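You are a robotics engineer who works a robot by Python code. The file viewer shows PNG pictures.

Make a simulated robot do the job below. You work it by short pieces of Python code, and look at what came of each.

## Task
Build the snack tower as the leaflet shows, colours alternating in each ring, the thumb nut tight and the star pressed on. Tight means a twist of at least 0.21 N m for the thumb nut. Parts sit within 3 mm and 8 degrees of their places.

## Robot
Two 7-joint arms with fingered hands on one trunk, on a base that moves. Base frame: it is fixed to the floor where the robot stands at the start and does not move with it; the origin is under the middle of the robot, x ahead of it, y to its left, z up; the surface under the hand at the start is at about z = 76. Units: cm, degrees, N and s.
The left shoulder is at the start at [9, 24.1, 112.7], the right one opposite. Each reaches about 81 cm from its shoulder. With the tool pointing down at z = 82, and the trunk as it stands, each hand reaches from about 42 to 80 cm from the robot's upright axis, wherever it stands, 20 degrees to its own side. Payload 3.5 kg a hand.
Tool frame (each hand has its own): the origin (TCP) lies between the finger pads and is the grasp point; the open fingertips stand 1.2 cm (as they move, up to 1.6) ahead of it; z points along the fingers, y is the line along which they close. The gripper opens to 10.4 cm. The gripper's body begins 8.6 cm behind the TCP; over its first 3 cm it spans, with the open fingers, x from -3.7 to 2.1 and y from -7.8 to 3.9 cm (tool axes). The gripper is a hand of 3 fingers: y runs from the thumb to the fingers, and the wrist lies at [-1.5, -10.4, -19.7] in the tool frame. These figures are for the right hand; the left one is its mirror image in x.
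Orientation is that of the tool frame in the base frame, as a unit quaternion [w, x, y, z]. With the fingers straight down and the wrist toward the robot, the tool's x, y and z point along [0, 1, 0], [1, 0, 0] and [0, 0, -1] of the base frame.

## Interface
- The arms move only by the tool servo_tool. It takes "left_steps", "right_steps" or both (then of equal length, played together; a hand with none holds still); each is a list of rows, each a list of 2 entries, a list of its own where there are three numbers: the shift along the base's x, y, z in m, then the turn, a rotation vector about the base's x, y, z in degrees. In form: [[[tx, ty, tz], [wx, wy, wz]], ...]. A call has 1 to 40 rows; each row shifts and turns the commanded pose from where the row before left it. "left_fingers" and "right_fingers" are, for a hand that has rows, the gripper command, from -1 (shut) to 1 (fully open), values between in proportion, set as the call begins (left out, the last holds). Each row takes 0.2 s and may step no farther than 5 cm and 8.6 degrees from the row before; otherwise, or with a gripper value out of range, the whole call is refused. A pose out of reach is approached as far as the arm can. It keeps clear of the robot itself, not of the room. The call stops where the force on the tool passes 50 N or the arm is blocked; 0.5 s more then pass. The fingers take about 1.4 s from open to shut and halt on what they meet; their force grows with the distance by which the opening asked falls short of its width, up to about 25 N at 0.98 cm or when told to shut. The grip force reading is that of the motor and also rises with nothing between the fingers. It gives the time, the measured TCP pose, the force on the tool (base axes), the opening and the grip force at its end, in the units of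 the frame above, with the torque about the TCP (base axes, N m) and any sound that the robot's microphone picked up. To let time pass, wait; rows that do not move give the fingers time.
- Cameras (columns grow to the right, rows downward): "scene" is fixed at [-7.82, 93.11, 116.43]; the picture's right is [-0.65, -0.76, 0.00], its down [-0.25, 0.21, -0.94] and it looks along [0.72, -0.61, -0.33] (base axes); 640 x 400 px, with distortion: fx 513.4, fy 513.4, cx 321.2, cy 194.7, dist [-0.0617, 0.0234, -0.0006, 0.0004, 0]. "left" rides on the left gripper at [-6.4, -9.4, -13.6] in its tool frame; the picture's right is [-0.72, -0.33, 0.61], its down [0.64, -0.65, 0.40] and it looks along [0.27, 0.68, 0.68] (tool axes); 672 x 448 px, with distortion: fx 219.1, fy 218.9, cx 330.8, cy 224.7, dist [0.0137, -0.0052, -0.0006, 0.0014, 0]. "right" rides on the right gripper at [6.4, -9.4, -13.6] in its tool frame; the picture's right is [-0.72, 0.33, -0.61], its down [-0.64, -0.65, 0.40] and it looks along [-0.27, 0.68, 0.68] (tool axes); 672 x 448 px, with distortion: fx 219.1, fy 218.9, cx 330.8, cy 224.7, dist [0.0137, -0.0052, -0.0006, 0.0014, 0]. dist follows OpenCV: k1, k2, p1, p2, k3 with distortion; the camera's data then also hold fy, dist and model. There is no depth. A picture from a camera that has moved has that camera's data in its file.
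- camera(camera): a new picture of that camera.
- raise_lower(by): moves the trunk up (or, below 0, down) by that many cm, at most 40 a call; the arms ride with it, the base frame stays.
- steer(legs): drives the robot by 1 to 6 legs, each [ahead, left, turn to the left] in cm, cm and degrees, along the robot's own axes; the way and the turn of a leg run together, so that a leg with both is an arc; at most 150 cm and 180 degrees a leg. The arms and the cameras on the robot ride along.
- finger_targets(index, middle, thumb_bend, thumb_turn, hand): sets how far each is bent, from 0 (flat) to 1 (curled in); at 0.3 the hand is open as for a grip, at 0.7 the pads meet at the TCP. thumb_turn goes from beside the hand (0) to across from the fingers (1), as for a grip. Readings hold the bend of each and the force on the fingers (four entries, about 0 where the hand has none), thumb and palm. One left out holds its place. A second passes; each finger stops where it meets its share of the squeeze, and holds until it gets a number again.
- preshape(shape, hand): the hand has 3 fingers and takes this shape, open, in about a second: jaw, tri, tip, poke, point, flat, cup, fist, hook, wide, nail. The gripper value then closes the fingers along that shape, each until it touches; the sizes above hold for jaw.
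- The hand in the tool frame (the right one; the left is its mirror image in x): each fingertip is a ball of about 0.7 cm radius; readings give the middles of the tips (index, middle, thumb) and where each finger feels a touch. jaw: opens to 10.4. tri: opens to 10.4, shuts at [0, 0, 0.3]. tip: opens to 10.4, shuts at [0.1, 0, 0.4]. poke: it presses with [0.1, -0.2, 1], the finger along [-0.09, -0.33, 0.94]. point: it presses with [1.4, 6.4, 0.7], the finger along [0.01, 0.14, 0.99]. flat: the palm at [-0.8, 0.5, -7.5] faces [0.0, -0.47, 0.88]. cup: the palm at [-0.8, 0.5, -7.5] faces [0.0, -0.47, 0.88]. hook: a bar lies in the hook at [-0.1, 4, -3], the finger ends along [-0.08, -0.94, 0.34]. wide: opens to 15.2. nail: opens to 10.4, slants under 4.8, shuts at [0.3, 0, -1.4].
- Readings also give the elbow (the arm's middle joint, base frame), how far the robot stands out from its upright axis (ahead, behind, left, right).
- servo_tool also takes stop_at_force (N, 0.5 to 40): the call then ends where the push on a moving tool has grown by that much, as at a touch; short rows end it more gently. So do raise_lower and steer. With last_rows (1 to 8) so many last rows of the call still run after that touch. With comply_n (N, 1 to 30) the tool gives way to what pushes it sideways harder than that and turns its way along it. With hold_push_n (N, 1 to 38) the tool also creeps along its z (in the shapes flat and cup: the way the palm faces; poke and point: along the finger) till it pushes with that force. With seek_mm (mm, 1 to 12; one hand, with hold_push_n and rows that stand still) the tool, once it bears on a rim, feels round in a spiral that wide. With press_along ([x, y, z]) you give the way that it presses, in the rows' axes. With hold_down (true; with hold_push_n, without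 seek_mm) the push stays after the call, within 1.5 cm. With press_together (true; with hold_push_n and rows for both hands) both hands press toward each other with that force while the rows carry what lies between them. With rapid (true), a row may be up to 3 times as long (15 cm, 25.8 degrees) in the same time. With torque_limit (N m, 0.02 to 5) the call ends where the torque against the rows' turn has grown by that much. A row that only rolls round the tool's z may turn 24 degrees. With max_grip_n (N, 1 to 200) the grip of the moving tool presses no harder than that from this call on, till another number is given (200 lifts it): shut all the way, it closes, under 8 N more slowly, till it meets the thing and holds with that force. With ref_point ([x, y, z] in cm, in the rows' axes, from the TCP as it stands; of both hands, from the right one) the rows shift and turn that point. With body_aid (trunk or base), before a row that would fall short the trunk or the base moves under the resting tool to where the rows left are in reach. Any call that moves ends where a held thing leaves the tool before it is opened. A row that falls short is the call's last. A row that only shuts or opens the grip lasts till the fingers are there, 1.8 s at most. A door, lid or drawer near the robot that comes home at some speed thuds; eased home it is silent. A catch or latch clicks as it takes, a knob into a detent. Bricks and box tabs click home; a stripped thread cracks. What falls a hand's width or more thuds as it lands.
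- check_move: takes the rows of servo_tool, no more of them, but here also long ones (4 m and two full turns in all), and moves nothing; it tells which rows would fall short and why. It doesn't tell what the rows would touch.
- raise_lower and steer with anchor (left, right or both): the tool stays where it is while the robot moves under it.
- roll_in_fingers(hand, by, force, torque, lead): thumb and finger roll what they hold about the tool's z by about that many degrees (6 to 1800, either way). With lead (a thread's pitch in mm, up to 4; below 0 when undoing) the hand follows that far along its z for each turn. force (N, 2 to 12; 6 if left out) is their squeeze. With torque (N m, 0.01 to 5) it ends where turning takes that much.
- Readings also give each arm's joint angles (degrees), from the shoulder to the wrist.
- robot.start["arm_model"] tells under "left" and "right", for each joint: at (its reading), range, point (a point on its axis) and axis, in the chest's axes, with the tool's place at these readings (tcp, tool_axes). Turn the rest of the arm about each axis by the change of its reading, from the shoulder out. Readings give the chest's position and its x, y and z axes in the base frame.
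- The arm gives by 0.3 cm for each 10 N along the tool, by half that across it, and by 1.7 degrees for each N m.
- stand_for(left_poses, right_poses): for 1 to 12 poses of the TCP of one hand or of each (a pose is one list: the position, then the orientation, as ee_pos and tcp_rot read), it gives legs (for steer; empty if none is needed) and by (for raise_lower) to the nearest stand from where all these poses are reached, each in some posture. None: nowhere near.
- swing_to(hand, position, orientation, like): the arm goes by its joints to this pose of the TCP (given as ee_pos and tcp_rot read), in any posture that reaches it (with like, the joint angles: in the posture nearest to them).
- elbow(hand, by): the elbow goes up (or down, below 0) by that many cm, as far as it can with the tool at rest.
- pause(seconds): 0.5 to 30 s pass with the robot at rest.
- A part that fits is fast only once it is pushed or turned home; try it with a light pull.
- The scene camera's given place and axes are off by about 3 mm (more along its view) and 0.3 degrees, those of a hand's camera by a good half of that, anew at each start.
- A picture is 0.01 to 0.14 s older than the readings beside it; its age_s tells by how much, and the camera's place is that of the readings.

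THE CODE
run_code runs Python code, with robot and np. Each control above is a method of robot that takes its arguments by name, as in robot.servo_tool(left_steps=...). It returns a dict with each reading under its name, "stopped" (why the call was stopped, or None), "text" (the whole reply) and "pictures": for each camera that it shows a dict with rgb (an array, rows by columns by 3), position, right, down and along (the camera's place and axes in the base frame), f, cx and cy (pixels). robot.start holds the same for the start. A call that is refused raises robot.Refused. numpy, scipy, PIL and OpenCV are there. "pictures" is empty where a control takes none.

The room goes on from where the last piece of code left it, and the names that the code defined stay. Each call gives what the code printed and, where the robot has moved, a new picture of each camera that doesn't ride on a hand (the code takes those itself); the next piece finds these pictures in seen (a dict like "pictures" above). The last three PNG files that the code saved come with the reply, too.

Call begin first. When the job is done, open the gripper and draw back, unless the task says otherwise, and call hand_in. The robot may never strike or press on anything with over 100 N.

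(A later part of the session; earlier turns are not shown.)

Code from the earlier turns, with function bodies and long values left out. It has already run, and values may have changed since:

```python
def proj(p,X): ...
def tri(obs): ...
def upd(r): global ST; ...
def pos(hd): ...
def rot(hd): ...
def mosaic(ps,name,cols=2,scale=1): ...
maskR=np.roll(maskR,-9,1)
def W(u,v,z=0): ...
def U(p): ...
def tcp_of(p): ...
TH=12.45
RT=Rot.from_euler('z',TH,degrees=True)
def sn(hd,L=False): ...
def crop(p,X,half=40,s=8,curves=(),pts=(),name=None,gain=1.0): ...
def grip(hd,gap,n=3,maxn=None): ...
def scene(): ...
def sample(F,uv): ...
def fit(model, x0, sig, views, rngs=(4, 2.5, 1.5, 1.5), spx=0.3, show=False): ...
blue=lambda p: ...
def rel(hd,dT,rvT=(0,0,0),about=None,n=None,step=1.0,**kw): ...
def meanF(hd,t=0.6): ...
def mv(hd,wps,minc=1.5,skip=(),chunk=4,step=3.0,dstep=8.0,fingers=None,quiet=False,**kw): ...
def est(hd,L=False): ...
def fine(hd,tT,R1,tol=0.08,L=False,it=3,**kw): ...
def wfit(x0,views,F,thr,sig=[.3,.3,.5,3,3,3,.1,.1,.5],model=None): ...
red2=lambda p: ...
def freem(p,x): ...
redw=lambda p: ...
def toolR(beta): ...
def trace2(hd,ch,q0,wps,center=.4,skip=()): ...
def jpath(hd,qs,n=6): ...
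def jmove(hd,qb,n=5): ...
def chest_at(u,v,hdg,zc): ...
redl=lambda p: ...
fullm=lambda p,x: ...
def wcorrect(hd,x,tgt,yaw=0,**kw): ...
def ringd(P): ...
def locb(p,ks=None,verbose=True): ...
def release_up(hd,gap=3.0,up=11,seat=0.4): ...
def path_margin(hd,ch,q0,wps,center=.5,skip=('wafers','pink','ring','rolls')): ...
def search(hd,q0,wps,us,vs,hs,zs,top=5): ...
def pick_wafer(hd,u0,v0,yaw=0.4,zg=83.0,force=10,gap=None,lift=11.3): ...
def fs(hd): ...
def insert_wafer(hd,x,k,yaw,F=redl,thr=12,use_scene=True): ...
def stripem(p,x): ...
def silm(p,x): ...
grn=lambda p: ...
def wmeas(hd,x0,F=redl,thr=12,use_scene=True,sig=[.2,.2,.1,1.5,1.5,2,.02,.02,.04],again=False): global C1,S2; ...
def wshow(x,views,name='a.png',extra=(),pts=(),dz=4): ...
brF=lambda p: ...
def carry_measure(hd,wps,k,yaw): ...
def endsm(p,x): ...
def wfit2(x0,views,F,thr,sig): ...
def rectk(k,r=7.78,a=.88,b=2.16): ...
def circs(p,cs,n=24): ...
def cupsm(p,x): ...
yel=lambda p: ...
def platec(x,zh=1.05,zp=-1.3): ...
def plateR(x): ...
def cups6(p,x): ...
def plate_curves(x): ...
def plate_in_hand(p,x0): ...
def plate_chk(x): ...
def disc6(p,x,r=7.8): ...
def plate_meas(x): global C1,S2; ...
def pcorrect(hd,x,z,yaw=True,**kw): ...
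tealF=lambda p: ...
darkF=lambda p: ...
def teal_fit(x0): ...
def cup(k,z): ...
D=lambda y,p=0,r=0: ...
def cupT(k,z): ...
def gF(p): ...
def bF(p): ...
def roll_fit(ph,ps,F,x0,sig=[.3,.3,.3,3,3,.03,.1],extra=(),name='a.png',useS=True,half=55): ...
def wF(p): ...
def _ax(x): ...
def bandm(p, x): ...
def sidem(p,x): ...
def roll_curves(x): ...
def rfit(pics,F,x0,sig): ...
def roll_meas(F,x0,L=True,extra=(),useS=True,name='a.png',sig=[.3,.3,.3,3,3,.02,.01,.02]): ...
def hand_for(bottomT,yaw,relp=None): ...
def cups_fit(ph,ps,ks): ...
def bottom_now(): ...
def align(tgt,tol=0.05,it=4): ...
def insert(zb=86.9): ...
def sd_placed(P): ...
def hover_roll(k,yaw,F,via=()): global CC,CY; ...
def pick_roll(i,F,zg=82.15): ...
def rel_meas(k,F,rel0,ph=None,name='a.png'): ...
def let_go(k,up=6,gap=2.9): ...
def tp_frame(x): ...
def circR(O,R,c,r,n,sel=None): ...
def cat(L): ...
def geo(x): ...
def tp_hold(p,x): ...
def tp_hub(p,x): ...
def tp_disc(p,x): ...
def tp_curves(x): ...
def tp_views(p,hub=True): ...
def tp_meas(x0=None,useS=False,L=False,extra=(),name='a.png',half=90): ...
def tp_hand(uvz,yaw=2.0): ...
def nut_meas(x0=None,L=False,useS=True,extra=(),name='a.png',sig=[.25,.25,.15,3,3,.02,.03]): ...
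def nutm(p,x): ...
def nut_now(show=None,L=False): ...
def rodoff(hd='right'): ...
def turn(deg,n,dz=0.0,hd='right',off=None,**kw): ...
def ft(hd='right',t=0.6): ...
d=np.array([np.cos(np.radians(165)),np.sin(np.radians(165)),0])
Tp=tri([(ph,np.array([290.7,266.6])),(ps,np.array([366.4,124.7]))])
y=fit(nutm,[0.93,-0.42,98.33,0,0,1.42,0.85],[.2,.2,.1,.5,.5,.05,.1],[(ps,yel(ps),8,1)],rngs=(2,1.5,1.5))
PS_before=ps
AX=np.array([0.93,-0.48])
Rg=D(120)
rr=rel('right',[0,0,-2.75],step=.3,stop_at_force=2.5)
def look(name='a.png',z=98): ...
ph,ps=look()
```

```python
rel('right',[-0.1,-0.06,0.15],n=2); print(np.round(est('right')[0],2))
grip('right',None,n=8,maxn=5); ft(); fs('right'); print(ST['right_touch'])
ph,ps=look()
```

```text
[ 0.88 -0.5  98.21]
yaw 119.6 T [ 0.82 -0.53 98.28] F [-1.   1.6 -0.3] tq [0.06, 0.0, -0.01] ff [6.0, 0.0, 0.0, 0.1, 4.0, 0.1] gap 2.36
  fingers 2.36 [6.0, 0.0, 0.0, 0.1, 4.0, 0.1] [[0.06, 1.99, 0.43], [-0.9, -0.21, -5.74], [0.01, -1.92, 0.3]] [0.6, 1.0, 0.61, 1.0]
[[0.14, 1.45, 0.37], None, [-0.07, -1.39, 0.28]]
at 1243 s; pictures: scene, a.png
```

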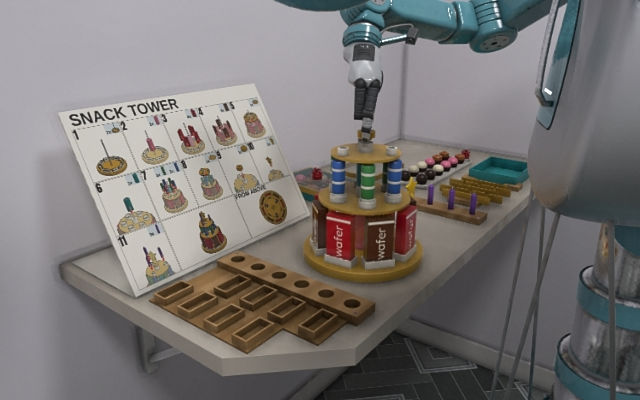

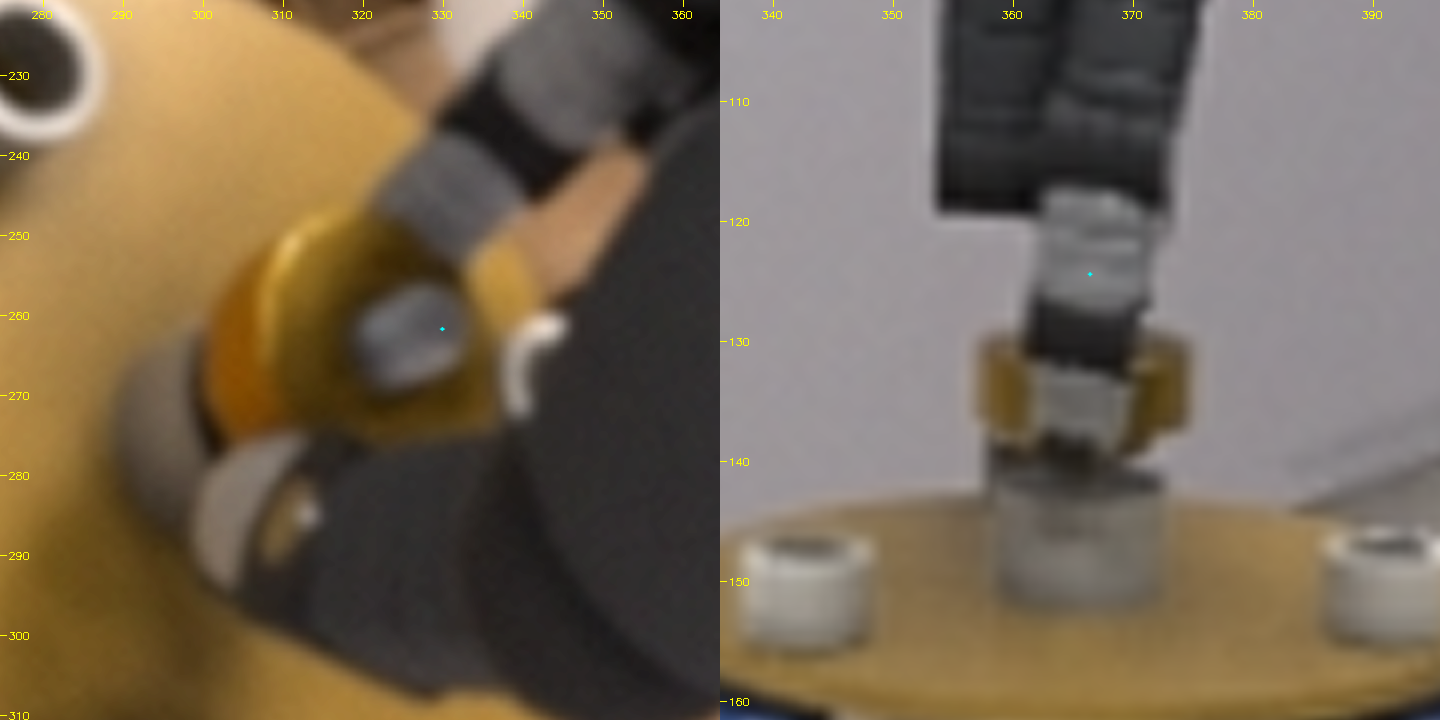

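```python
def nutz(ps,z0=98.3):
    y=fit(nutm,[*AX,z0,0,0,1.39,0.84],[.1,.1,.2,.2,.2,.01,.01],[(ps,yel(ps),8,1)],rngs=(2,1.5,1.5)); return y
def short(r):
    print('\n'.join(l for l in r['text'].split('\n') if not l.startswith(('left','chest','trunk','robot x','stands'))))
r=upd(robot.roll_in_fingers(hand='right',by=120,force=6,torque=0.1,lead=1.25)); short(r)
ph,ps=look(); print(np.round(nutz(ps),2),np.round(nutz(PS_before),2))
```

```text
time_s: 1251.7
right_ee_pos: [50.23, 34.03, 98.27]
right_tcp_rot: [0.0, -0.359, 0.933, 0.0]
right_force: [-0.1, -0.1, 0.9]
right_ft_torque: [0.01, 0.02, -0.03]
right_finger_gap: 2.85
right_gripper_force: 0.1
right_shape: tip
right_bend: [0.57, 0.95, 0.61, 1.0]
right_finger forces: [0.0, 0.1, 0.0, 0.0, 0.0, 0.1]
right_fingertips: [[0.59, 2.29, 0.42], [-0.87, -0.24, -5.03], [-0.55, -2.28, 0.35]]
right_joint angles: [56.1, 30.5, -61.3, 95.4, 88.4, -76.6, -54.1]
right_elbow: [50.43, 0.52, 114.87]
fingers rolled: 119.0
strokes: 4
[ 0.95 -0.44 98.2   0.01 -0.03  1.41  0.84] [ 0.97 -0.47 98.45  0.01  0.01  1.39  0.84]
at 1252 s; pictures: scene, a.png
```

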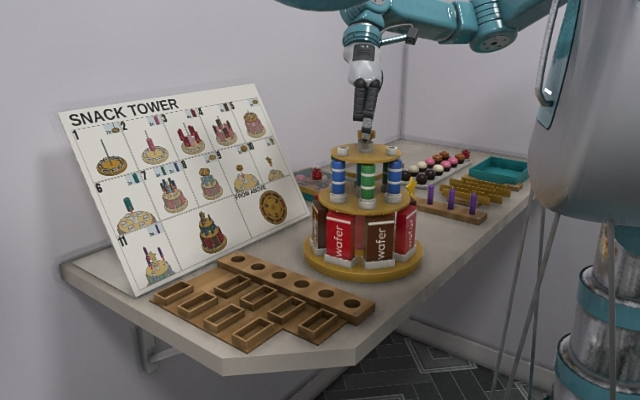

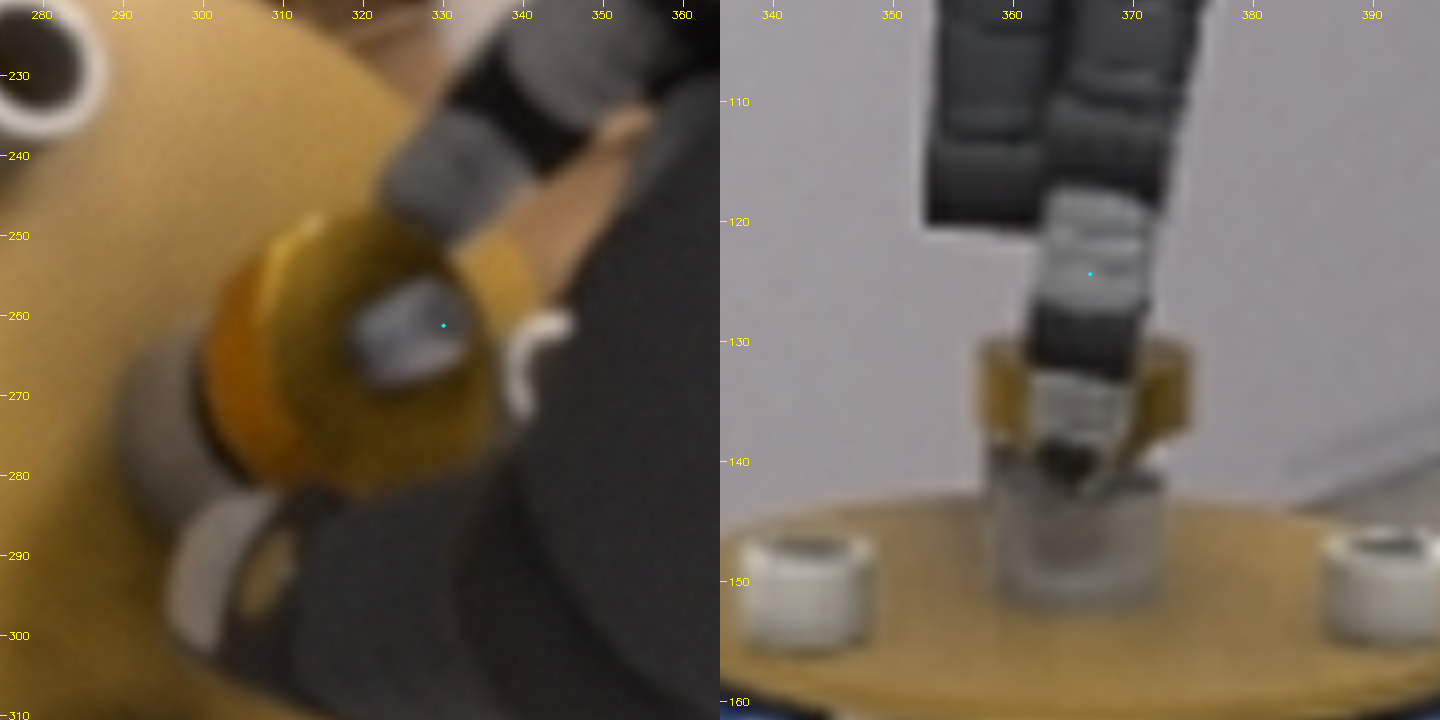

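```python
PSa=ps
r=upd(robot.roll_in_fingers(hand='right',by=400,force=6,torque=0.1,lead=1.25)); short(r)
ph,ps=look()
def colprof(p,xs,y0=124,y1=146):
    F=yel(p); out=[]
    for x in xs:
        c=F[y0:y1,x]; c=c-np.median(c[:3]); m=c.max(); w=np.clip(c/m,0,1); idx=np.arange(y0,y1)
        k=np.where(w>0.5)[0]; a,b=k[0],k[-1]
        t=idx[a]-(w[a]-0.5)/(w[a]-w[a-1]); bt=idx[b]+(w[b]-0.5)/(w[b]-w[min(b+1,len(w)-1)]+1e-9)
        out.append((round(t,2),round(bt,2)))
    return out
for p in (PS_before,PSa,ps): print(colprof(p,[358,359,373,374],124,141))
```

```text
time_s: 1276.6
right_ee_pos: [50.44, 34.15, 97.96]
right_tcp_rot: [0.0, -0.359, 0.934, 0.0]
right_force: [0.5, 0.4, 0.0]
right_mean force: [-1.29, 0.96, 0.16]
right_ft_torque: [0.01, 0.02, -0.01]
right_finger_gap: 2.78
right_gripper_force: 0.1
right_shape: tip
right_bend: [0.57, 0.95, 0.61, 1.0]
right_finger forces: [0.0, 0.1, 0.0, 0.0, 0.0, 0.0]
right_fingertips: [[0.59, 2.24, 0.49], [-0.9, -0.25, -5.03], [-0.56, -2.21, 0.37]]
right_joint angles: [56.0, 30.5, -61.3, 95.3, 88.3, -76.6, -54.2]
right_elbow: [50.67, 0.63, 114.97]
fingers rolled: 397.0
strokes: 11
[(np.float64(130.4), np.float64(137.2)), (np.float64(130.44), np.float64(137.52)), (np.float64(130.13), np.float64(137.44)), (np.float64(130.18), np.float64(137.17))]
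[(np.float64(130.88), np.float64(137.66)), (np.float64(130.93), np.float64(137.94)), (np.float64(130.69), np.float64(137.88)), (np.float64(130.58), np.float64(137.64))]
[(np.float64(131.96), np.float64(139.03)), (np.float64(131.93), np.float64(139.37)), (np.float64(132.0), np.float64(139.12)), (np.float64(131.86), np.float64(138.89))]
at 1277 s; pictures: scene, a.png
```

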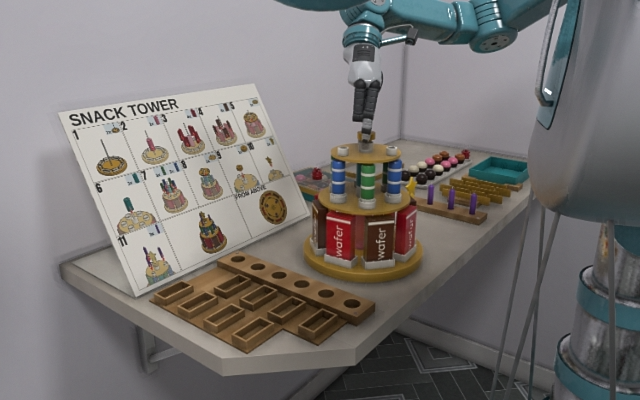

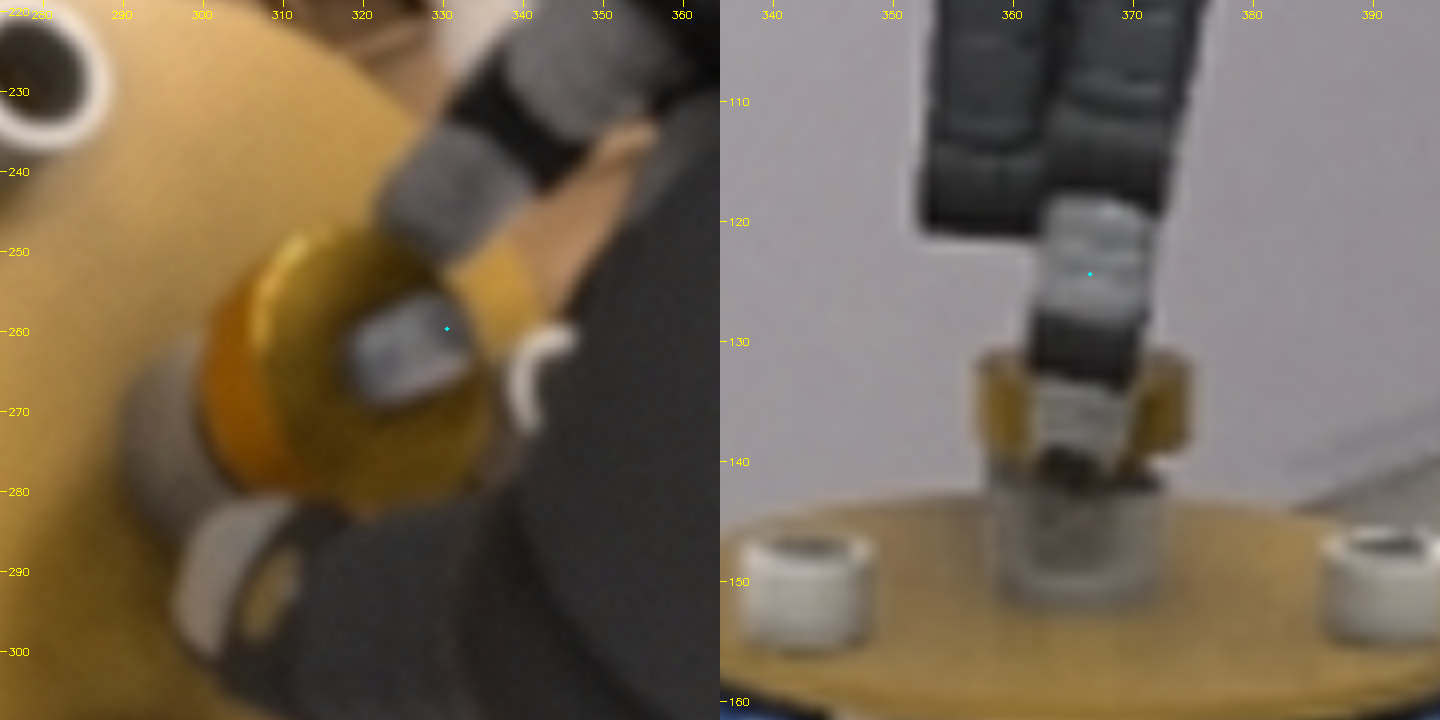

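```python
r=upd(robot.roll_in_fingers(hand='right',by=360,force=7,torque=0.1,lead=2.0)); short(r)
ph,ps=look()
print(np.round(colprof(ps,[358,359,373,374],124,142),2).tolist())
```

```text
time_s: 1299.8
right_ee_pos: [50.34, 34.04, 97.89]
right_tcp_rot: [0.0, -0.359, 0.934, 0.0]
right_force: [0.1, 0.3, 0.8]
right_mean force: [-1.0, 1.65, 0.02]
right_ft_torque: [-0.02, -0.01, -0.01]
right_finger_gap: 3.06
right_gripper_force: 0.1
right_shape: tip
right_bend: [0.58, 0.94, 0.6, 1.0]
right_finger forces: [0.0, 0.0, 0.0, 0.1, 0.1, 0.0]
right_fingertips: [[0.87, 2.18, 0.46], [-0.79, -0.22, -4.86], [-0.92, -2.14, 0.23]]
right_joint angles: [55.8, 30.5, -61.4, 95.2, 88.2, -76.4, -54.4]
right_elbow: [50.76, 0.31, 114.94]
fingers rolled: 358.0
strokes: 10
[[133.07, 140.07], [133.0, 140.33], [132.88, 140.39], [132.86, 140.05]]
at 1300 s; pictures: scene, a.png
```

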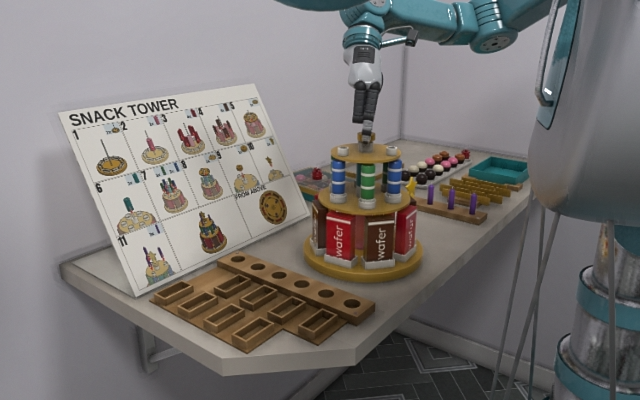

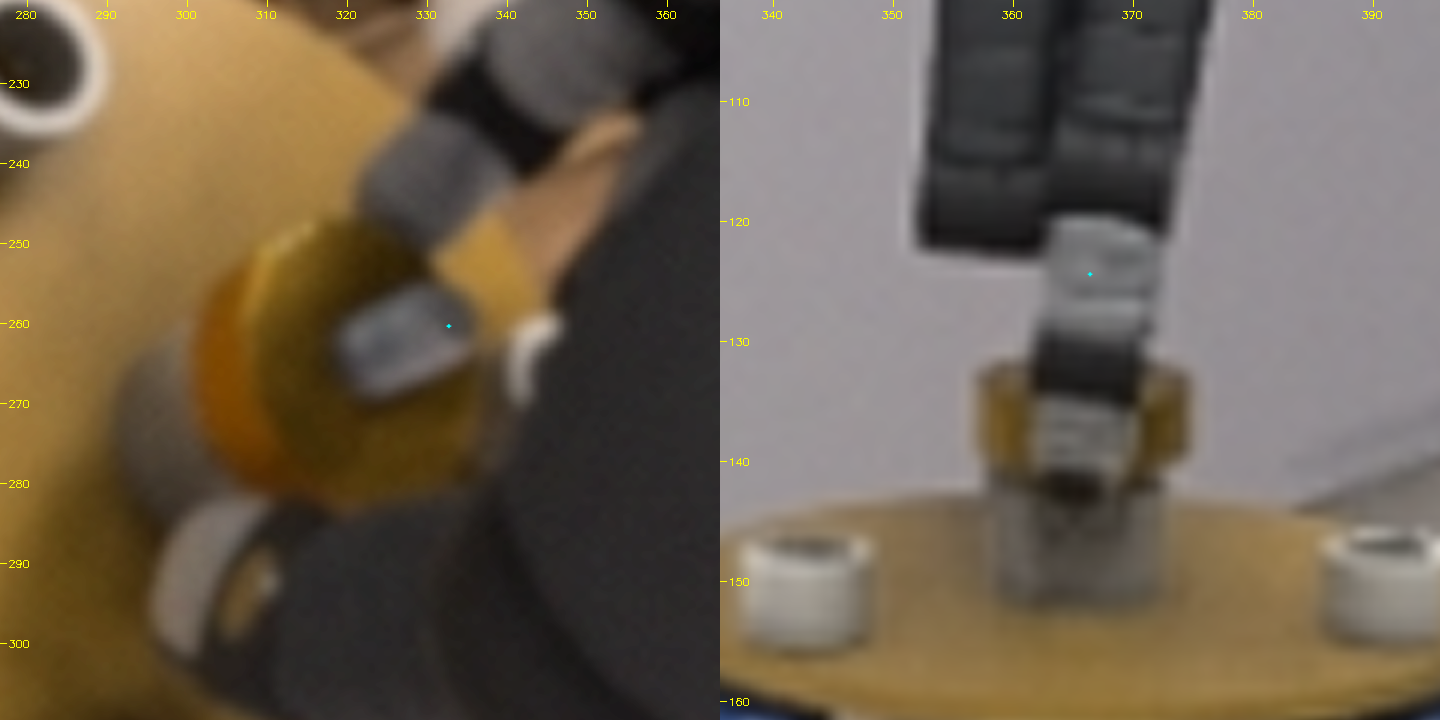

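```python
r=upd(robot.roll_in_fingers(hand='right',by=300,force=7,torque=0.1,lead=2.0)); short(r); print(r['stopped'])
ph,ps=look()
print(np.round(colprof(ps,[358,359,373,374],124,143),2).tolist())
```

```text
time_s: 1323.4
right_ee_pos: [49.94, 33.92, 97.66]
right_tcp_rot: [-0.004, -0.376, 0.927, 0.0]
right_force: [0.6, -1.0, -0.1]
right_ft_torque: [0.0, -0.03, 0.01]
right_finger_gap: 4.69
right_gripper_force: 0.0
right_shape: tip
right_bend: [0.51, 0.93, 0.51, 1.0]
right_finger forces: [0.1, 0.0, 0.0, 0.1, 0.0, 0.1]
right_fingertips: [[0.02, 3.15, 0.41], [-0.93, -0.38, -4.81], [0.05, -3.15, 0.35]]
right_joint angles: [55.6, 29.9, -61.4, 94.4, 88.9, -77.5, -56.4]
right_elbow: [50.76, 0.89, 114.44]
fingers rolled: 192.0
strokes: 5
stopped: the twist at the wrist rose to the torque asked for
the twist at the wrist rose to the torque asked for
[[133.68, 140.6], [133.73, 141.06], [134.38, 141.0], [134.17, 140.6]]
at 1324 s; pictures: scene, a.png
```

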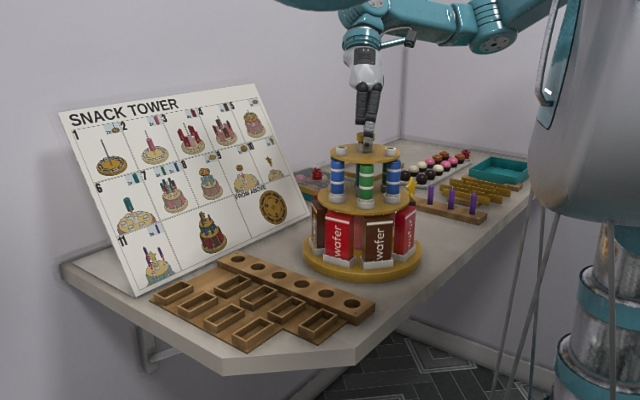

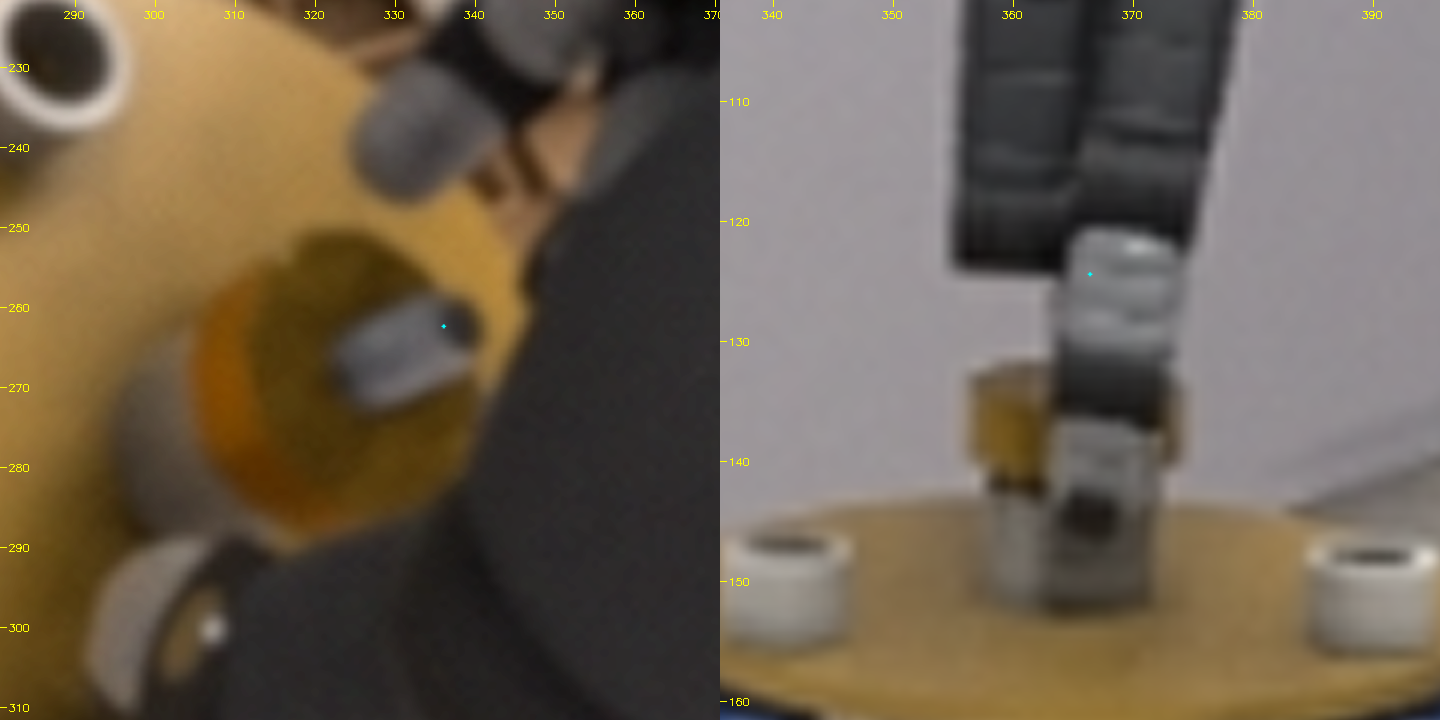

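```python
rr=rel('right',[0,0,6],step=.7,stop_at_force=3); print(rr['stopped'])
r=upd(robot.preshape(shape='jaw',hand='right')); grip('right',4.6,n=5); fs('right')
ok=mv('right',[(W(1.5,-1,104),D(120))],minc=0.8,quiet=True)
def tower_meas(x0,name='a.png'):
    ph=sn('right',True); ps=scene(); ph['mask']=maskR
    x=fit(tp_hold,x0,[.5,.5,.1,2,2,4],tp_views(ph,hub=False)+[(ps,yel(ps),12,1,tp_disc)],rngs=(4,2,1.5,1.5)); print('top plate',np.round(x,2),fit.info)
    y=fit(nutm,[x[0],x[1],97.95,0,0,1.41,0.84],[.2,.2,.2,.3,.3,.02,.01],[(ps,yel(ps),8,1)],rngs=(2,1.5,1.5)); print('nut',np.round(y,2),fit.info)
    mosaic([crop(ph,W(x[0],x[1],96),half=72,s=5,gain=1.3,curves=tp_curves(x),pts=[W(x[0],x[1],99.3)]),crop(ps,W(x[0],x[1],95),half=45,s=8,pts=[W(x[0],x[1],99.3)])],name)
    return x,ph,ps
xT,ph,ps=tower_meas([1.0,-0.35,94.46,0,0,7])
```

```text
None
  fingers 4.61 [0.0, 0.0, 0.0, 0.1, 0.1, 0.0] [[0.58, 2.97, 0.38], [-1.12, 2.99, 0.43], [0.02, -3.27, 0.32]] [0.52, 0.53, 0.52, 1.0]
loc n 129 med 0.42 corr [-0.01  0.    0.07  0.03 -0.02  0.01]
top plate [ 1.02 -0.35 94.41 -0.39  0.05  5.35] ([32, 38, 52], 0.18)
nut [ 1.03 -0.37 97.98 -0.01 -0.02  1.4   0.84] ([51], 0.08)
at 1331 s; pictures: scene, a.png
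```

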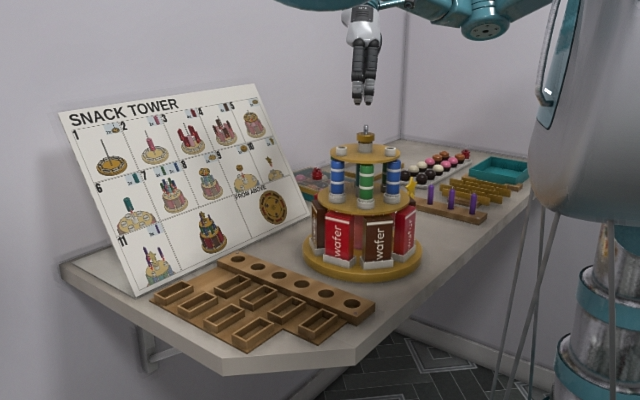

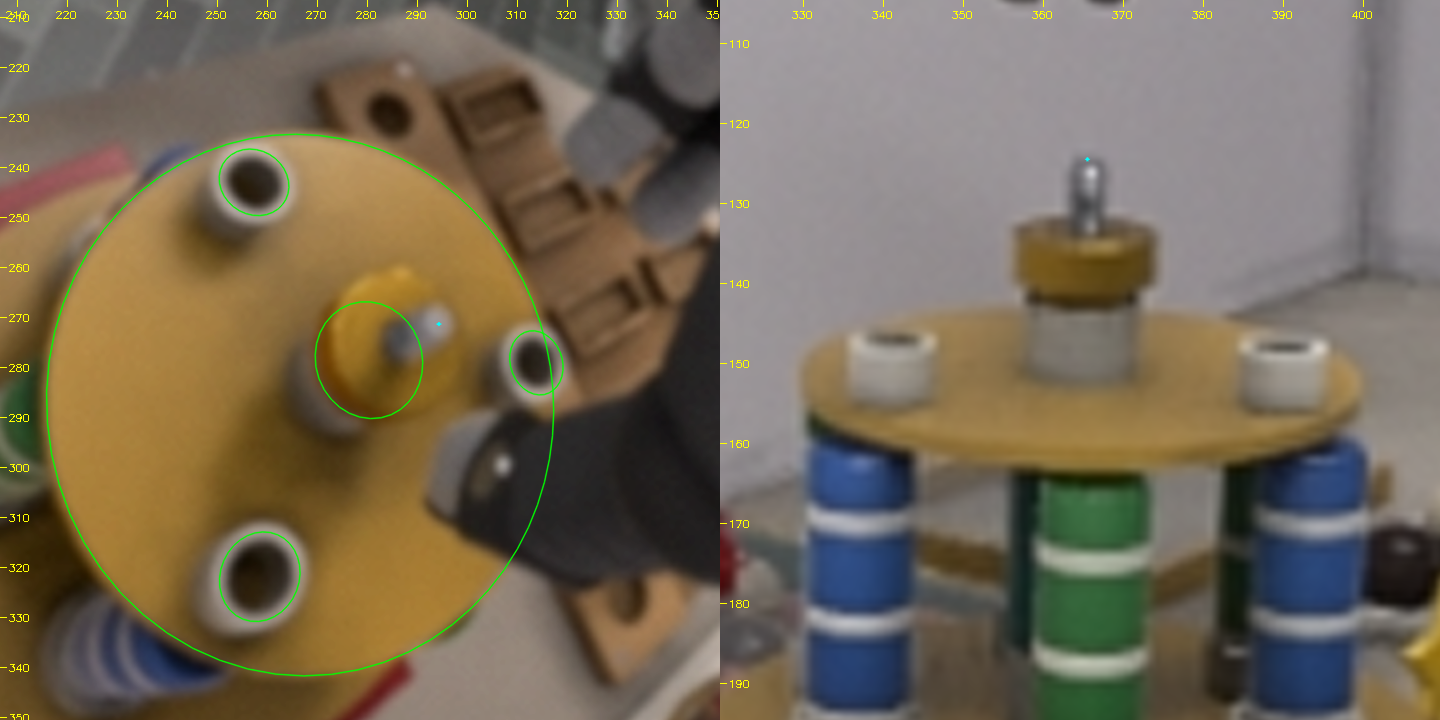

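```python
PS0=nut_meas.p[1]   # scene picture before the tower moved
from scipy.optimize import minimize_scalar
def facepts(k,c,yaw,r=8.6):
    a=np.radians(45*k+yaw); er=np.array([np.cos(a),np.sin(a)]); et=np.array([-er[1],er[0]])
    s,z=np.meshgrid(np.linspace(-1.6,1.6,25),np.linspace(79.5,85.8,40)); P=np.array(c)+r*er+s.reshape(-1,1)*et
    return np.array([W(a,b,zz) for (a,b),zz in zip(P,z.ravel())])
REF={k:sample(wF(PS0),proj(PS0,facepts(k,[0,0],0))) for k in (2,3)}
def base_yaw(ps,c):
    F=wF(ps); out=[]
    for k in (2,3):
        ys=np.arange(-25,25,0.5); sc=[np.corrcoef(REF[k],sample(F,proj(ps,facepts(k,c,y))))[0,1] for y in ys]
        i=int(np.argmax(sc)); out.append((float(ys[i]),round(float(sc[i]),2)))
    return out
def mid_yaw(ps,c,y0):
    out=[]
    for k in (1,2,3):
        a=np.radians(60*k+y0); F=gF if k%2==0 else bF
        x=fit(bandm,[c[0]+5.25*np.cos(a),c[1]+5.25*np.sin(a),90.55,0,0,1.06,2.06,1.09],[.4,.4,.02,.3,.3,.01,.01,.01],[(ps,wF(ps),8,2,bandm)],rngs=(3,2,1.5,1.5))
        out.append(round(float(np.degrees(np.arctan2(x[1]-c[1],x[0]-c[0]))%360-60*k),1))
    return out
print(base_yaw(PS0,[0,0]),mid_yaw(PS0,[0,0],2))
print(base_yaw(PS_before,[0.93,-0.46]),mid_yaw(PS_before,[0.93,-0.46],8))
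print(base_yaw(ps,xT[:2]),mid_yaw(ps,xT[:2],6))
```

```text
[(0.0, 1.0), (0.0, 1.0)] [-0.4, 1.5, 4.3]
[(6.0, 0.98), (6.0, 0.97)] [6.0, 7.6, 10.3]
[(5.5, 0.99), (5.0, 0.97)] [5.0, 6.4, 8.3]
at 1331 s; pictures: none, as the robot has not moved
```

```python
AX=np.array([1.02,-0.36]); Rg=D(138)
NH=np.array([-0.2,-0.03,0])
tg=np.r_[AX,0]-RT.inv().apply(Rg.apply(NH))
ok=mv('right',[(W(tg[0],tg[1],101.5),Rg)],minc=0.3,quiet=True)
fine('right',[tg[0],tg[1],101.0],Rg,tol=0.12)
rr=rel('right',[0,0,-3.1],step=.3,stop_at_force=2.5); print(rr['stopped'])
fine('right',[tg[0],tg[1],97.88],Rg,tol=0.07,stop_at_force=2.5)
print(np.round(est('right')[0],2),np.round(tg,2))
def tqm(n=6,hd='right'):
    T=[];F=[]
    for i in range(n):
        F.append(meanF(hd,0.5)); T.append(ST[hd+'_ft_torque'])
    return np.mean(F,0),np.mean(T,0),np.std(T,0)
F0,T0,sd=tqm(8); print(np.round(F0,2),np.round(T0,3),np.round(sd,3))
grip('right',None,n=8,maxn=6); ft(); fs('right'); print(ST['right_touch'])
ph,ps=look()
```

```text
None
[ 0.82 -0.5  97.82] [ 0.86 -0.49  0.  ]
[ 0.12 -0.03  0.05] [ 0.   -0.    0.01] [0.01 0.02 0.02]
yaw 138.2 T [ 0.81 -0.48 97.85] F [-2.2  1.   0.1] tq [0.03, 0.02, 0.03] ff [3.5, 2.2, 0.0, 0.0, 3.8, 0.1] gap 2.28
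  fingers 2.28 [3.5, 2.2, 0.0, 0.0, 3.8, 0.1] [[0.59, 1.94, 0.33], [-1.1, 1.88, 0.37], [0.01, -2.02, 0.24]] [0.61, 0.6, 0.61, 1.0]
[[0.25, 1.53, 0.47], [-0.79, 1.48, 0.37], [0.04, -1.32, 0.29]]
at 1346 s; pictures: scene, a.png
```

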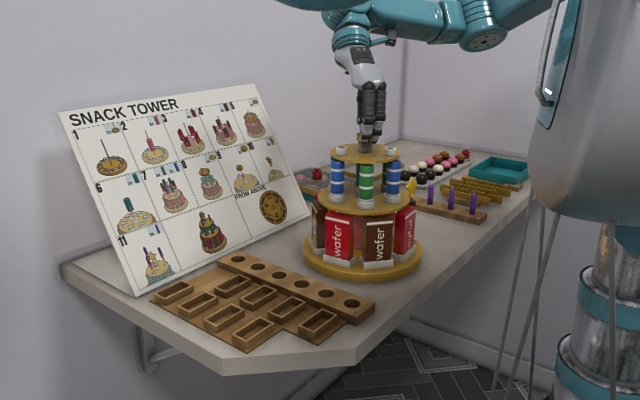

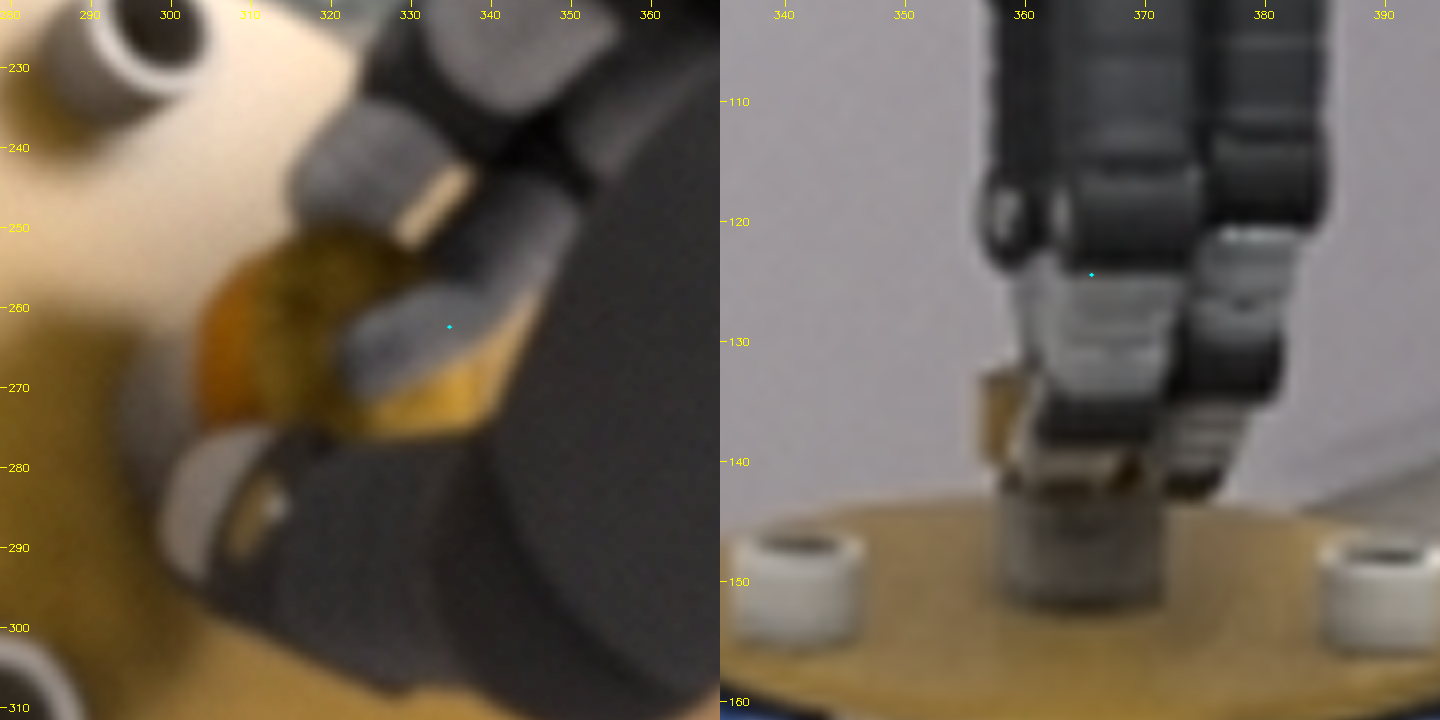

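```python
def status(n=3):
    F,T,sd=tqm(n); F=F-F0; T=T-T0; e=rot('right').apply([0,1,0])
    ph=sn('right',False); tp,tR=tcp_of(ph)[:2]
    d=(W(*AX,U(tp)[2])-tp)/100; Tax=T[2]-np.cross(d,F)[2]
    print('yaw %.1f'%(np.degrees(np.arctan2(e[1],e[0]))-TH),'F',np.round(F,1),'Tz %.3f (axis %.3f)'%(T[2],Tax),'ff',ST['right_finger forces'][:5],'tips x',[t[0] for t in ST['right_fingertips']],'touch',ST.get('right_touch'),'axis in tool',np.round(tR.inv().apply(d*100)[:2],2),ST.get('heard',''))
    return F,Tax
def recentre(F,k=20.,lim=1.5):
    if np.hypot(*F[:2])>lim:
        d=RT.inv().apply(np.r_[F[:2],0])/k; d*=min(1,0.25/np.linalg.norm(d)); rel('right',d,n=2); return True
    return False
for mx in (12,18,25):
    grip('right',None,n=5,maxn=mx)
    F,Tq=status(2)
    if recentre(F,lim=2.5): F,Tq=status(2)
```

```text
yaw 138.2 F [-1.8  0.8  0.1] Tz 0.005 (axis -0.001) ff [7.7, 4.1, 0.0, 0.0, 9.5] tips x [0.51, -1.19, 0.0] touch [[0.34, 1.54, 0.35], [-0.88, 1.57, 0.41], [0.04, -1.29, 0.2]] axis in tool [-0.29 -0.08] 
yaw 138.4 F [-2.6 -0.6 -0.1] Tz 0.045 (axis 0.041) ff [10.9, 6.4, 0.0, 0.0, 14.7] tips x [0.66, -1.19, 0.0] touch [[0.29, 1.4, 0.41], [-0.87, 1.58, 0.39], [0.06, -1.32, 0.18]] axis in tool [-0.3  -0.09] 
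yaw 138.4 F [-3.  -1.3 -0.1] Tz 0.085 (axis 0.082) ff [11.1, 6.1, 0.0, 0.1, 14.6] tips x [0.66, -1.19, 0.0] touch [[0.33, 1.38, 0.44], [-0.89, 1.55, 0.44], [0.01, -1.31, 0.17]] axis in tool [-0.28 -0.09] 
yaw 138.4 F [-2.8 -2.4  0. ] Tz 0.095 (axis 0.095) ff [16.4, 9.8, 0.1, 0.0, 22.2] tips x [0.66, -1.19, 0.0] touch [[0.3, 1.41, 0.35], [-0.92, 1.53, 0.46], [0.05, -1.34, 0.1]] axis in tool [-0.29 -0.11] 
yaw 138.4 F [-1.6 -0.6 -0.2] Tz 0.065 (axis 0.062) ff [15.4, 10.1, 0.0, 0.0, 22.3] tips x [0.66, -1.19, 0.0] touch [[0.29, 1.43, 0.38], [-1.02, 1.53, 0.37], [-0.01, -1.22, 0.16]] axis in tool [-0.35 -0.09]
at 1359 s; pictures: scene
```

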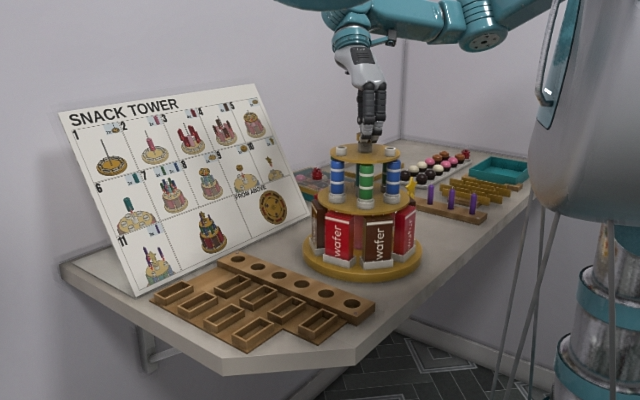

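```python
NH=np.array([-0.3,-0.08,0])
for i in range(6):
    turn(-3,2,stop_at_force=5)
    if ST['stopped']: print(ST['stopped'])
    F,Tq=status(3)
    if Tq>0.28 or ST.get('heard'): break
    if recentre(F,lim=2.5): F,Tq=status(2)
    if np.hypot(*F[:2])>5 or Tq>0.28: break
ph,ps=look(); print(base_yaw(ps,AX),mid_yaw(ps,AX,6))
x=fit(tp_hold,xT,[.3,.3,.02,.3,.3,4],[(ps,blue(ps),8,2,tp_hold),(ps,yel(ps),12,1,tp_disc)]+tp_views(ph,hub=False),rngs=(3,2,1.5,1.5)); print(np.round(x,2),fit.info)
```

```text
yaw 135.4 F [ 1.6  1.2 -0.2] Tz 0.092 (axis 0.095) ff [14.6, 10.2, 0.0, 0.0, 22.9] tips x [0.53, -1.19, -0.12] touch [[0.24, 1.31, 0.38], [-1.07, 1.47, 0.43], [-0.15, -1.23, 0.2]] axis in tool [-0.47 -0.02] 
yaw 132.7 F [ 2.7  2.6 -0. ] Tz 0.155 (axis 0.157) ff [15.8, 10.8, 0.0, 0.1, 22.6] tips x [0.53, -1.19, -0.12] touch [[0.33, 1.32, 0.38], [-1.03, 1.45, 0.43], [-0.1, -1.23, 0.2]] axis in tool [-0.54 -0.05] 
yaw 132.7 F [ 2.6  0.9 -0. ] Tz 0.180 (axis 0.186) ff [16.1, 9.1, 0.0, 0.0, 22.3] tips x [0.53, -1.19, 0.03] touch [[0.31, 1.29, 0.39], [-0.96, 1.46, 0.43], [0.0, -1.33, 0.21]] axis in tool [-0.5  -0.09] 
yaw 129.7 F [-1.  -1.9 -3.7] Tz 0.195 (axis 0.197) ff [17.7, 9.5, 0.0, 0.0, 22.4] tips x [0.53, -1.08, 0.04] touch [[0.33, 1.28, 0.42], [-0.84, 1.48, 0.4], [0.05, -1.27, 0.2]] axis in tool [-0.5 -0. ] 
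yaw 126.6 F [-2.7 -1.9 -1.6] Tz 0.188 (axis 0.184) ff [18.3, 10.6, 0.0, 0.0, 22.7] tips x [0.55, -1.01, -0.01] touch [[0.39, 1.31, 0.39], [-0.93, 1.5, 0.43], [0.19, -1.29, 0.32]] axis in tool [-0.5  -0.01] 
yaw 126.7 F [ 1.9  1.7 -0.1] Tz 0.190 (axis 0.192) ff [16.6, 10.3, 0.0, 0.1, 23.1] tips x [0.5, -1.04, -0.01] touch [[0.19, 1.32, 0.24], [-1.07, 1.49, 0.34], [-0.04, -1.37, 0.16]] axis in tool [-0.56 -0.01] 
yaw 123.7 F [ 2.5  1.6 -0.2] Tz 0.175 (axis 0.176) ff [13.6, 10.4, 0.0, 0.1, 21.3] tips x [0.73, -1.04, 0.15] touch [[0.4, 1.31, 0.42], [-0.86, 1.55, 0.47], [0.13, -1.34, 0.25]] axis in tool [-0.53 -0.08] 
yaw 123.8 F [ 2.4 -0.7  0. ] Tz 0.170 (axis 0.180) ff [14.0, 9.3, 0.1, 0.0, 22.2] tips x [0.73, -1.04, 0.15] touch [[0.41, 1.32, 0.37], [-0.87, 1.45, 0.38], [0.07, -1.3, 0.19]] axis in tool [-0.51 -0.11] 
yaw 120.5 F [ 2.5 -0.8  0.2] Tz 0.172 (axis 0.182) ff [13.8, 10.9, 0.0, 0.1, 21.0] tips x [0.64, -1.04, 0.11] touch [[0.44, 1.25, 0.43], [-0.93, 1.52, 0.4], [0.02, -1.39, 0.17]] axis in tool [-0.47 -0.08] 
yaw 120.6 F [-0.8 -1.5 -1.9] Tz 0.195 (axis 0.197) ff [15.9, 8.9, 0.0, 0.1, 21.4] tips x [0.67, -1.2, 0.14] touch [[0.41, 1.35, 0.41], [-0.86, 1.45, 0.33], [0.11, -1.24, 0.17]] axis in tool [-0.42  0.02] 
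[(5.0, 0.99), (5.0, 0.97)] [0.0, 1.1, 2.9]
[ 1.04 -0.36 94.42 -0.08  0.57 -0.57] ([27, 51, 28, 31], 0.2)
at 1385 s; pictures: scene, a.png
```

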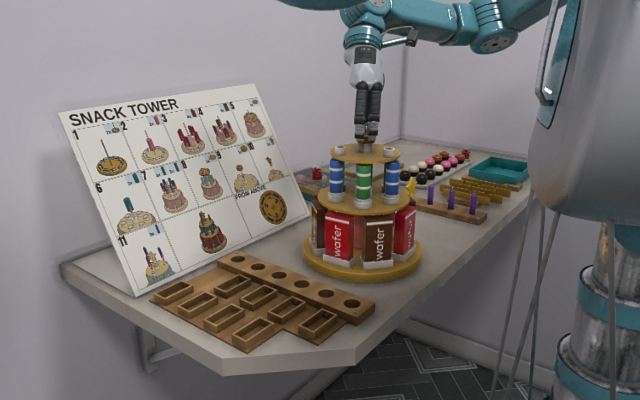

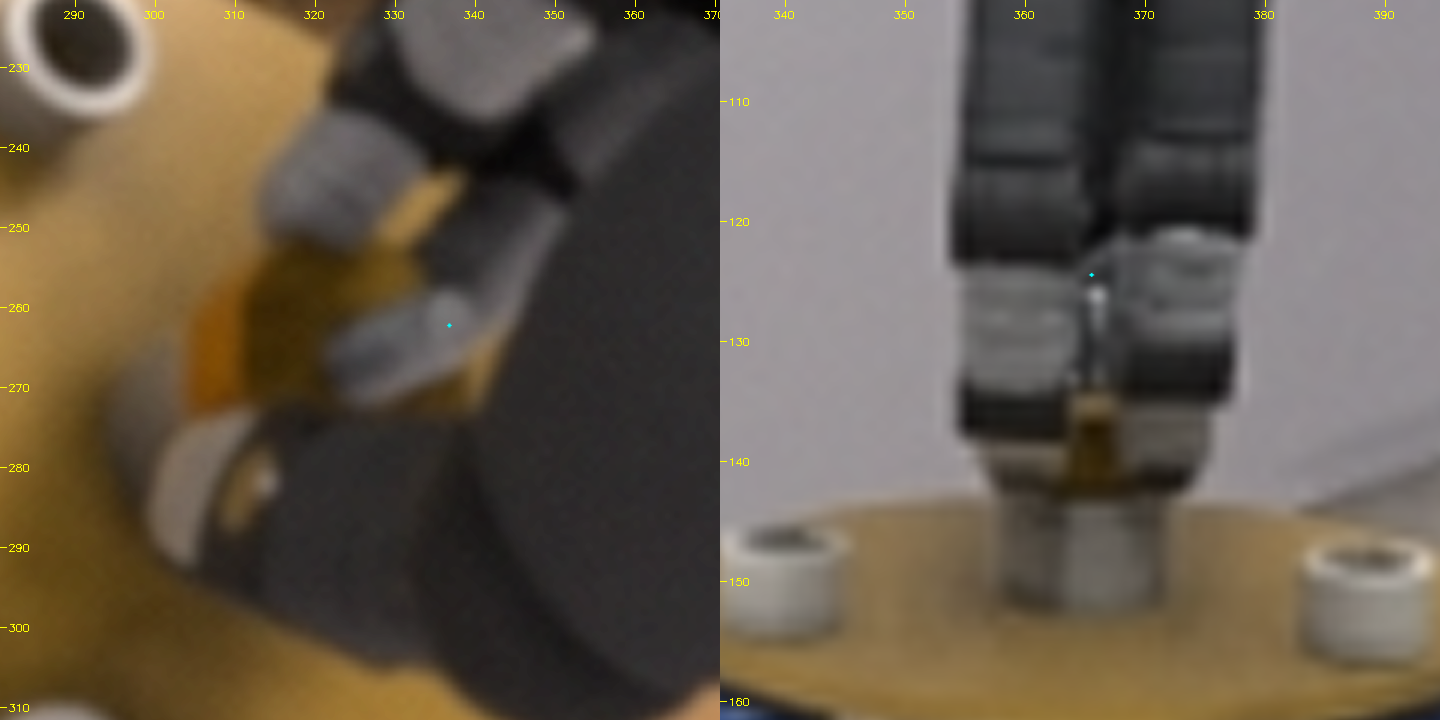

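```python
def yaws():
    ph=sn('right',False); ps=scene(); ph['mask']=maskR
    global xT
    xT=fit(tp_hold,xT,[.3,.3,.02,.3,.3,4],[(ps,blue(ps),8,2,tp_hold),(ps,yel(ps),12,1,tp_disc)]+tp_views(ph,hub=False),rngs=(4,2,1.5,1.5))
    b=base_yaw(ps,xT[:2]); m=mid_yaw(ps,xT[:2],yaws.m); yaws.m=np.mean(m)
    print('   centre',np.round(xT[:3],2),'top %.1f mid %.1f base %.1f'%(xT[5],np.mean(m)+0.4,(b[0][0]+b[1][0])/2)); return ph,ps
xT=x; yaws.m=1.3
NH=np.array([-0.45,-0.05,0]); SEQ=[]
for i in range(4):
    turn(-5,3,stop_at_force=5)
    if ST['stopped']: print(ST['stopped'])
    F,Tq=status(3); SEQ.append(yaws())
    if Tq>0.27 or ST.get('heard'): break
    if recentre(F,k=30,lim=3.0): F,Tq=status(2)
    if np.hypot(*F[:2])>5 or Tq>0.27: break
mosaic([crop(p[0],np.array(p[0]['position'])*0+W(*AX,97.7),half=24,s=14,gain=2.0) for p in SEQ],'a.png',cols=2)
```

```text
yaw 115.5 F [-4.8  2.4 -0.7] Tz 0.035 (axis 0.010) ff [6.0, 11.6, 0.0, 0.0, 18.0] tips x [0.56, -1.13, 0.31] touch [[0.17, 0.72, 0.19], [-1.14, 1.53, 0.4], [0.01, -0.66, 0.11]] axis in tool [-0.65 -0.27] 
   centre [ 1.36  0.03 94.51] top -2.8 mid -0.1 base 3.2
yaw 115.4 F [-6.3 -2.5  0.1] Tz -0.040 (axis -0.035) ff [0.0, 4.4, 0.0, 0.1, 8.8] tips x [0.49, -1.09, -0.24] touch [None, [-1.35, 0.81, 0.03], [-0.43, -0.07, 0.3]] axis in tool [-0.62 -0.26]
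at 1391 s; pictures: scene, a.png
```

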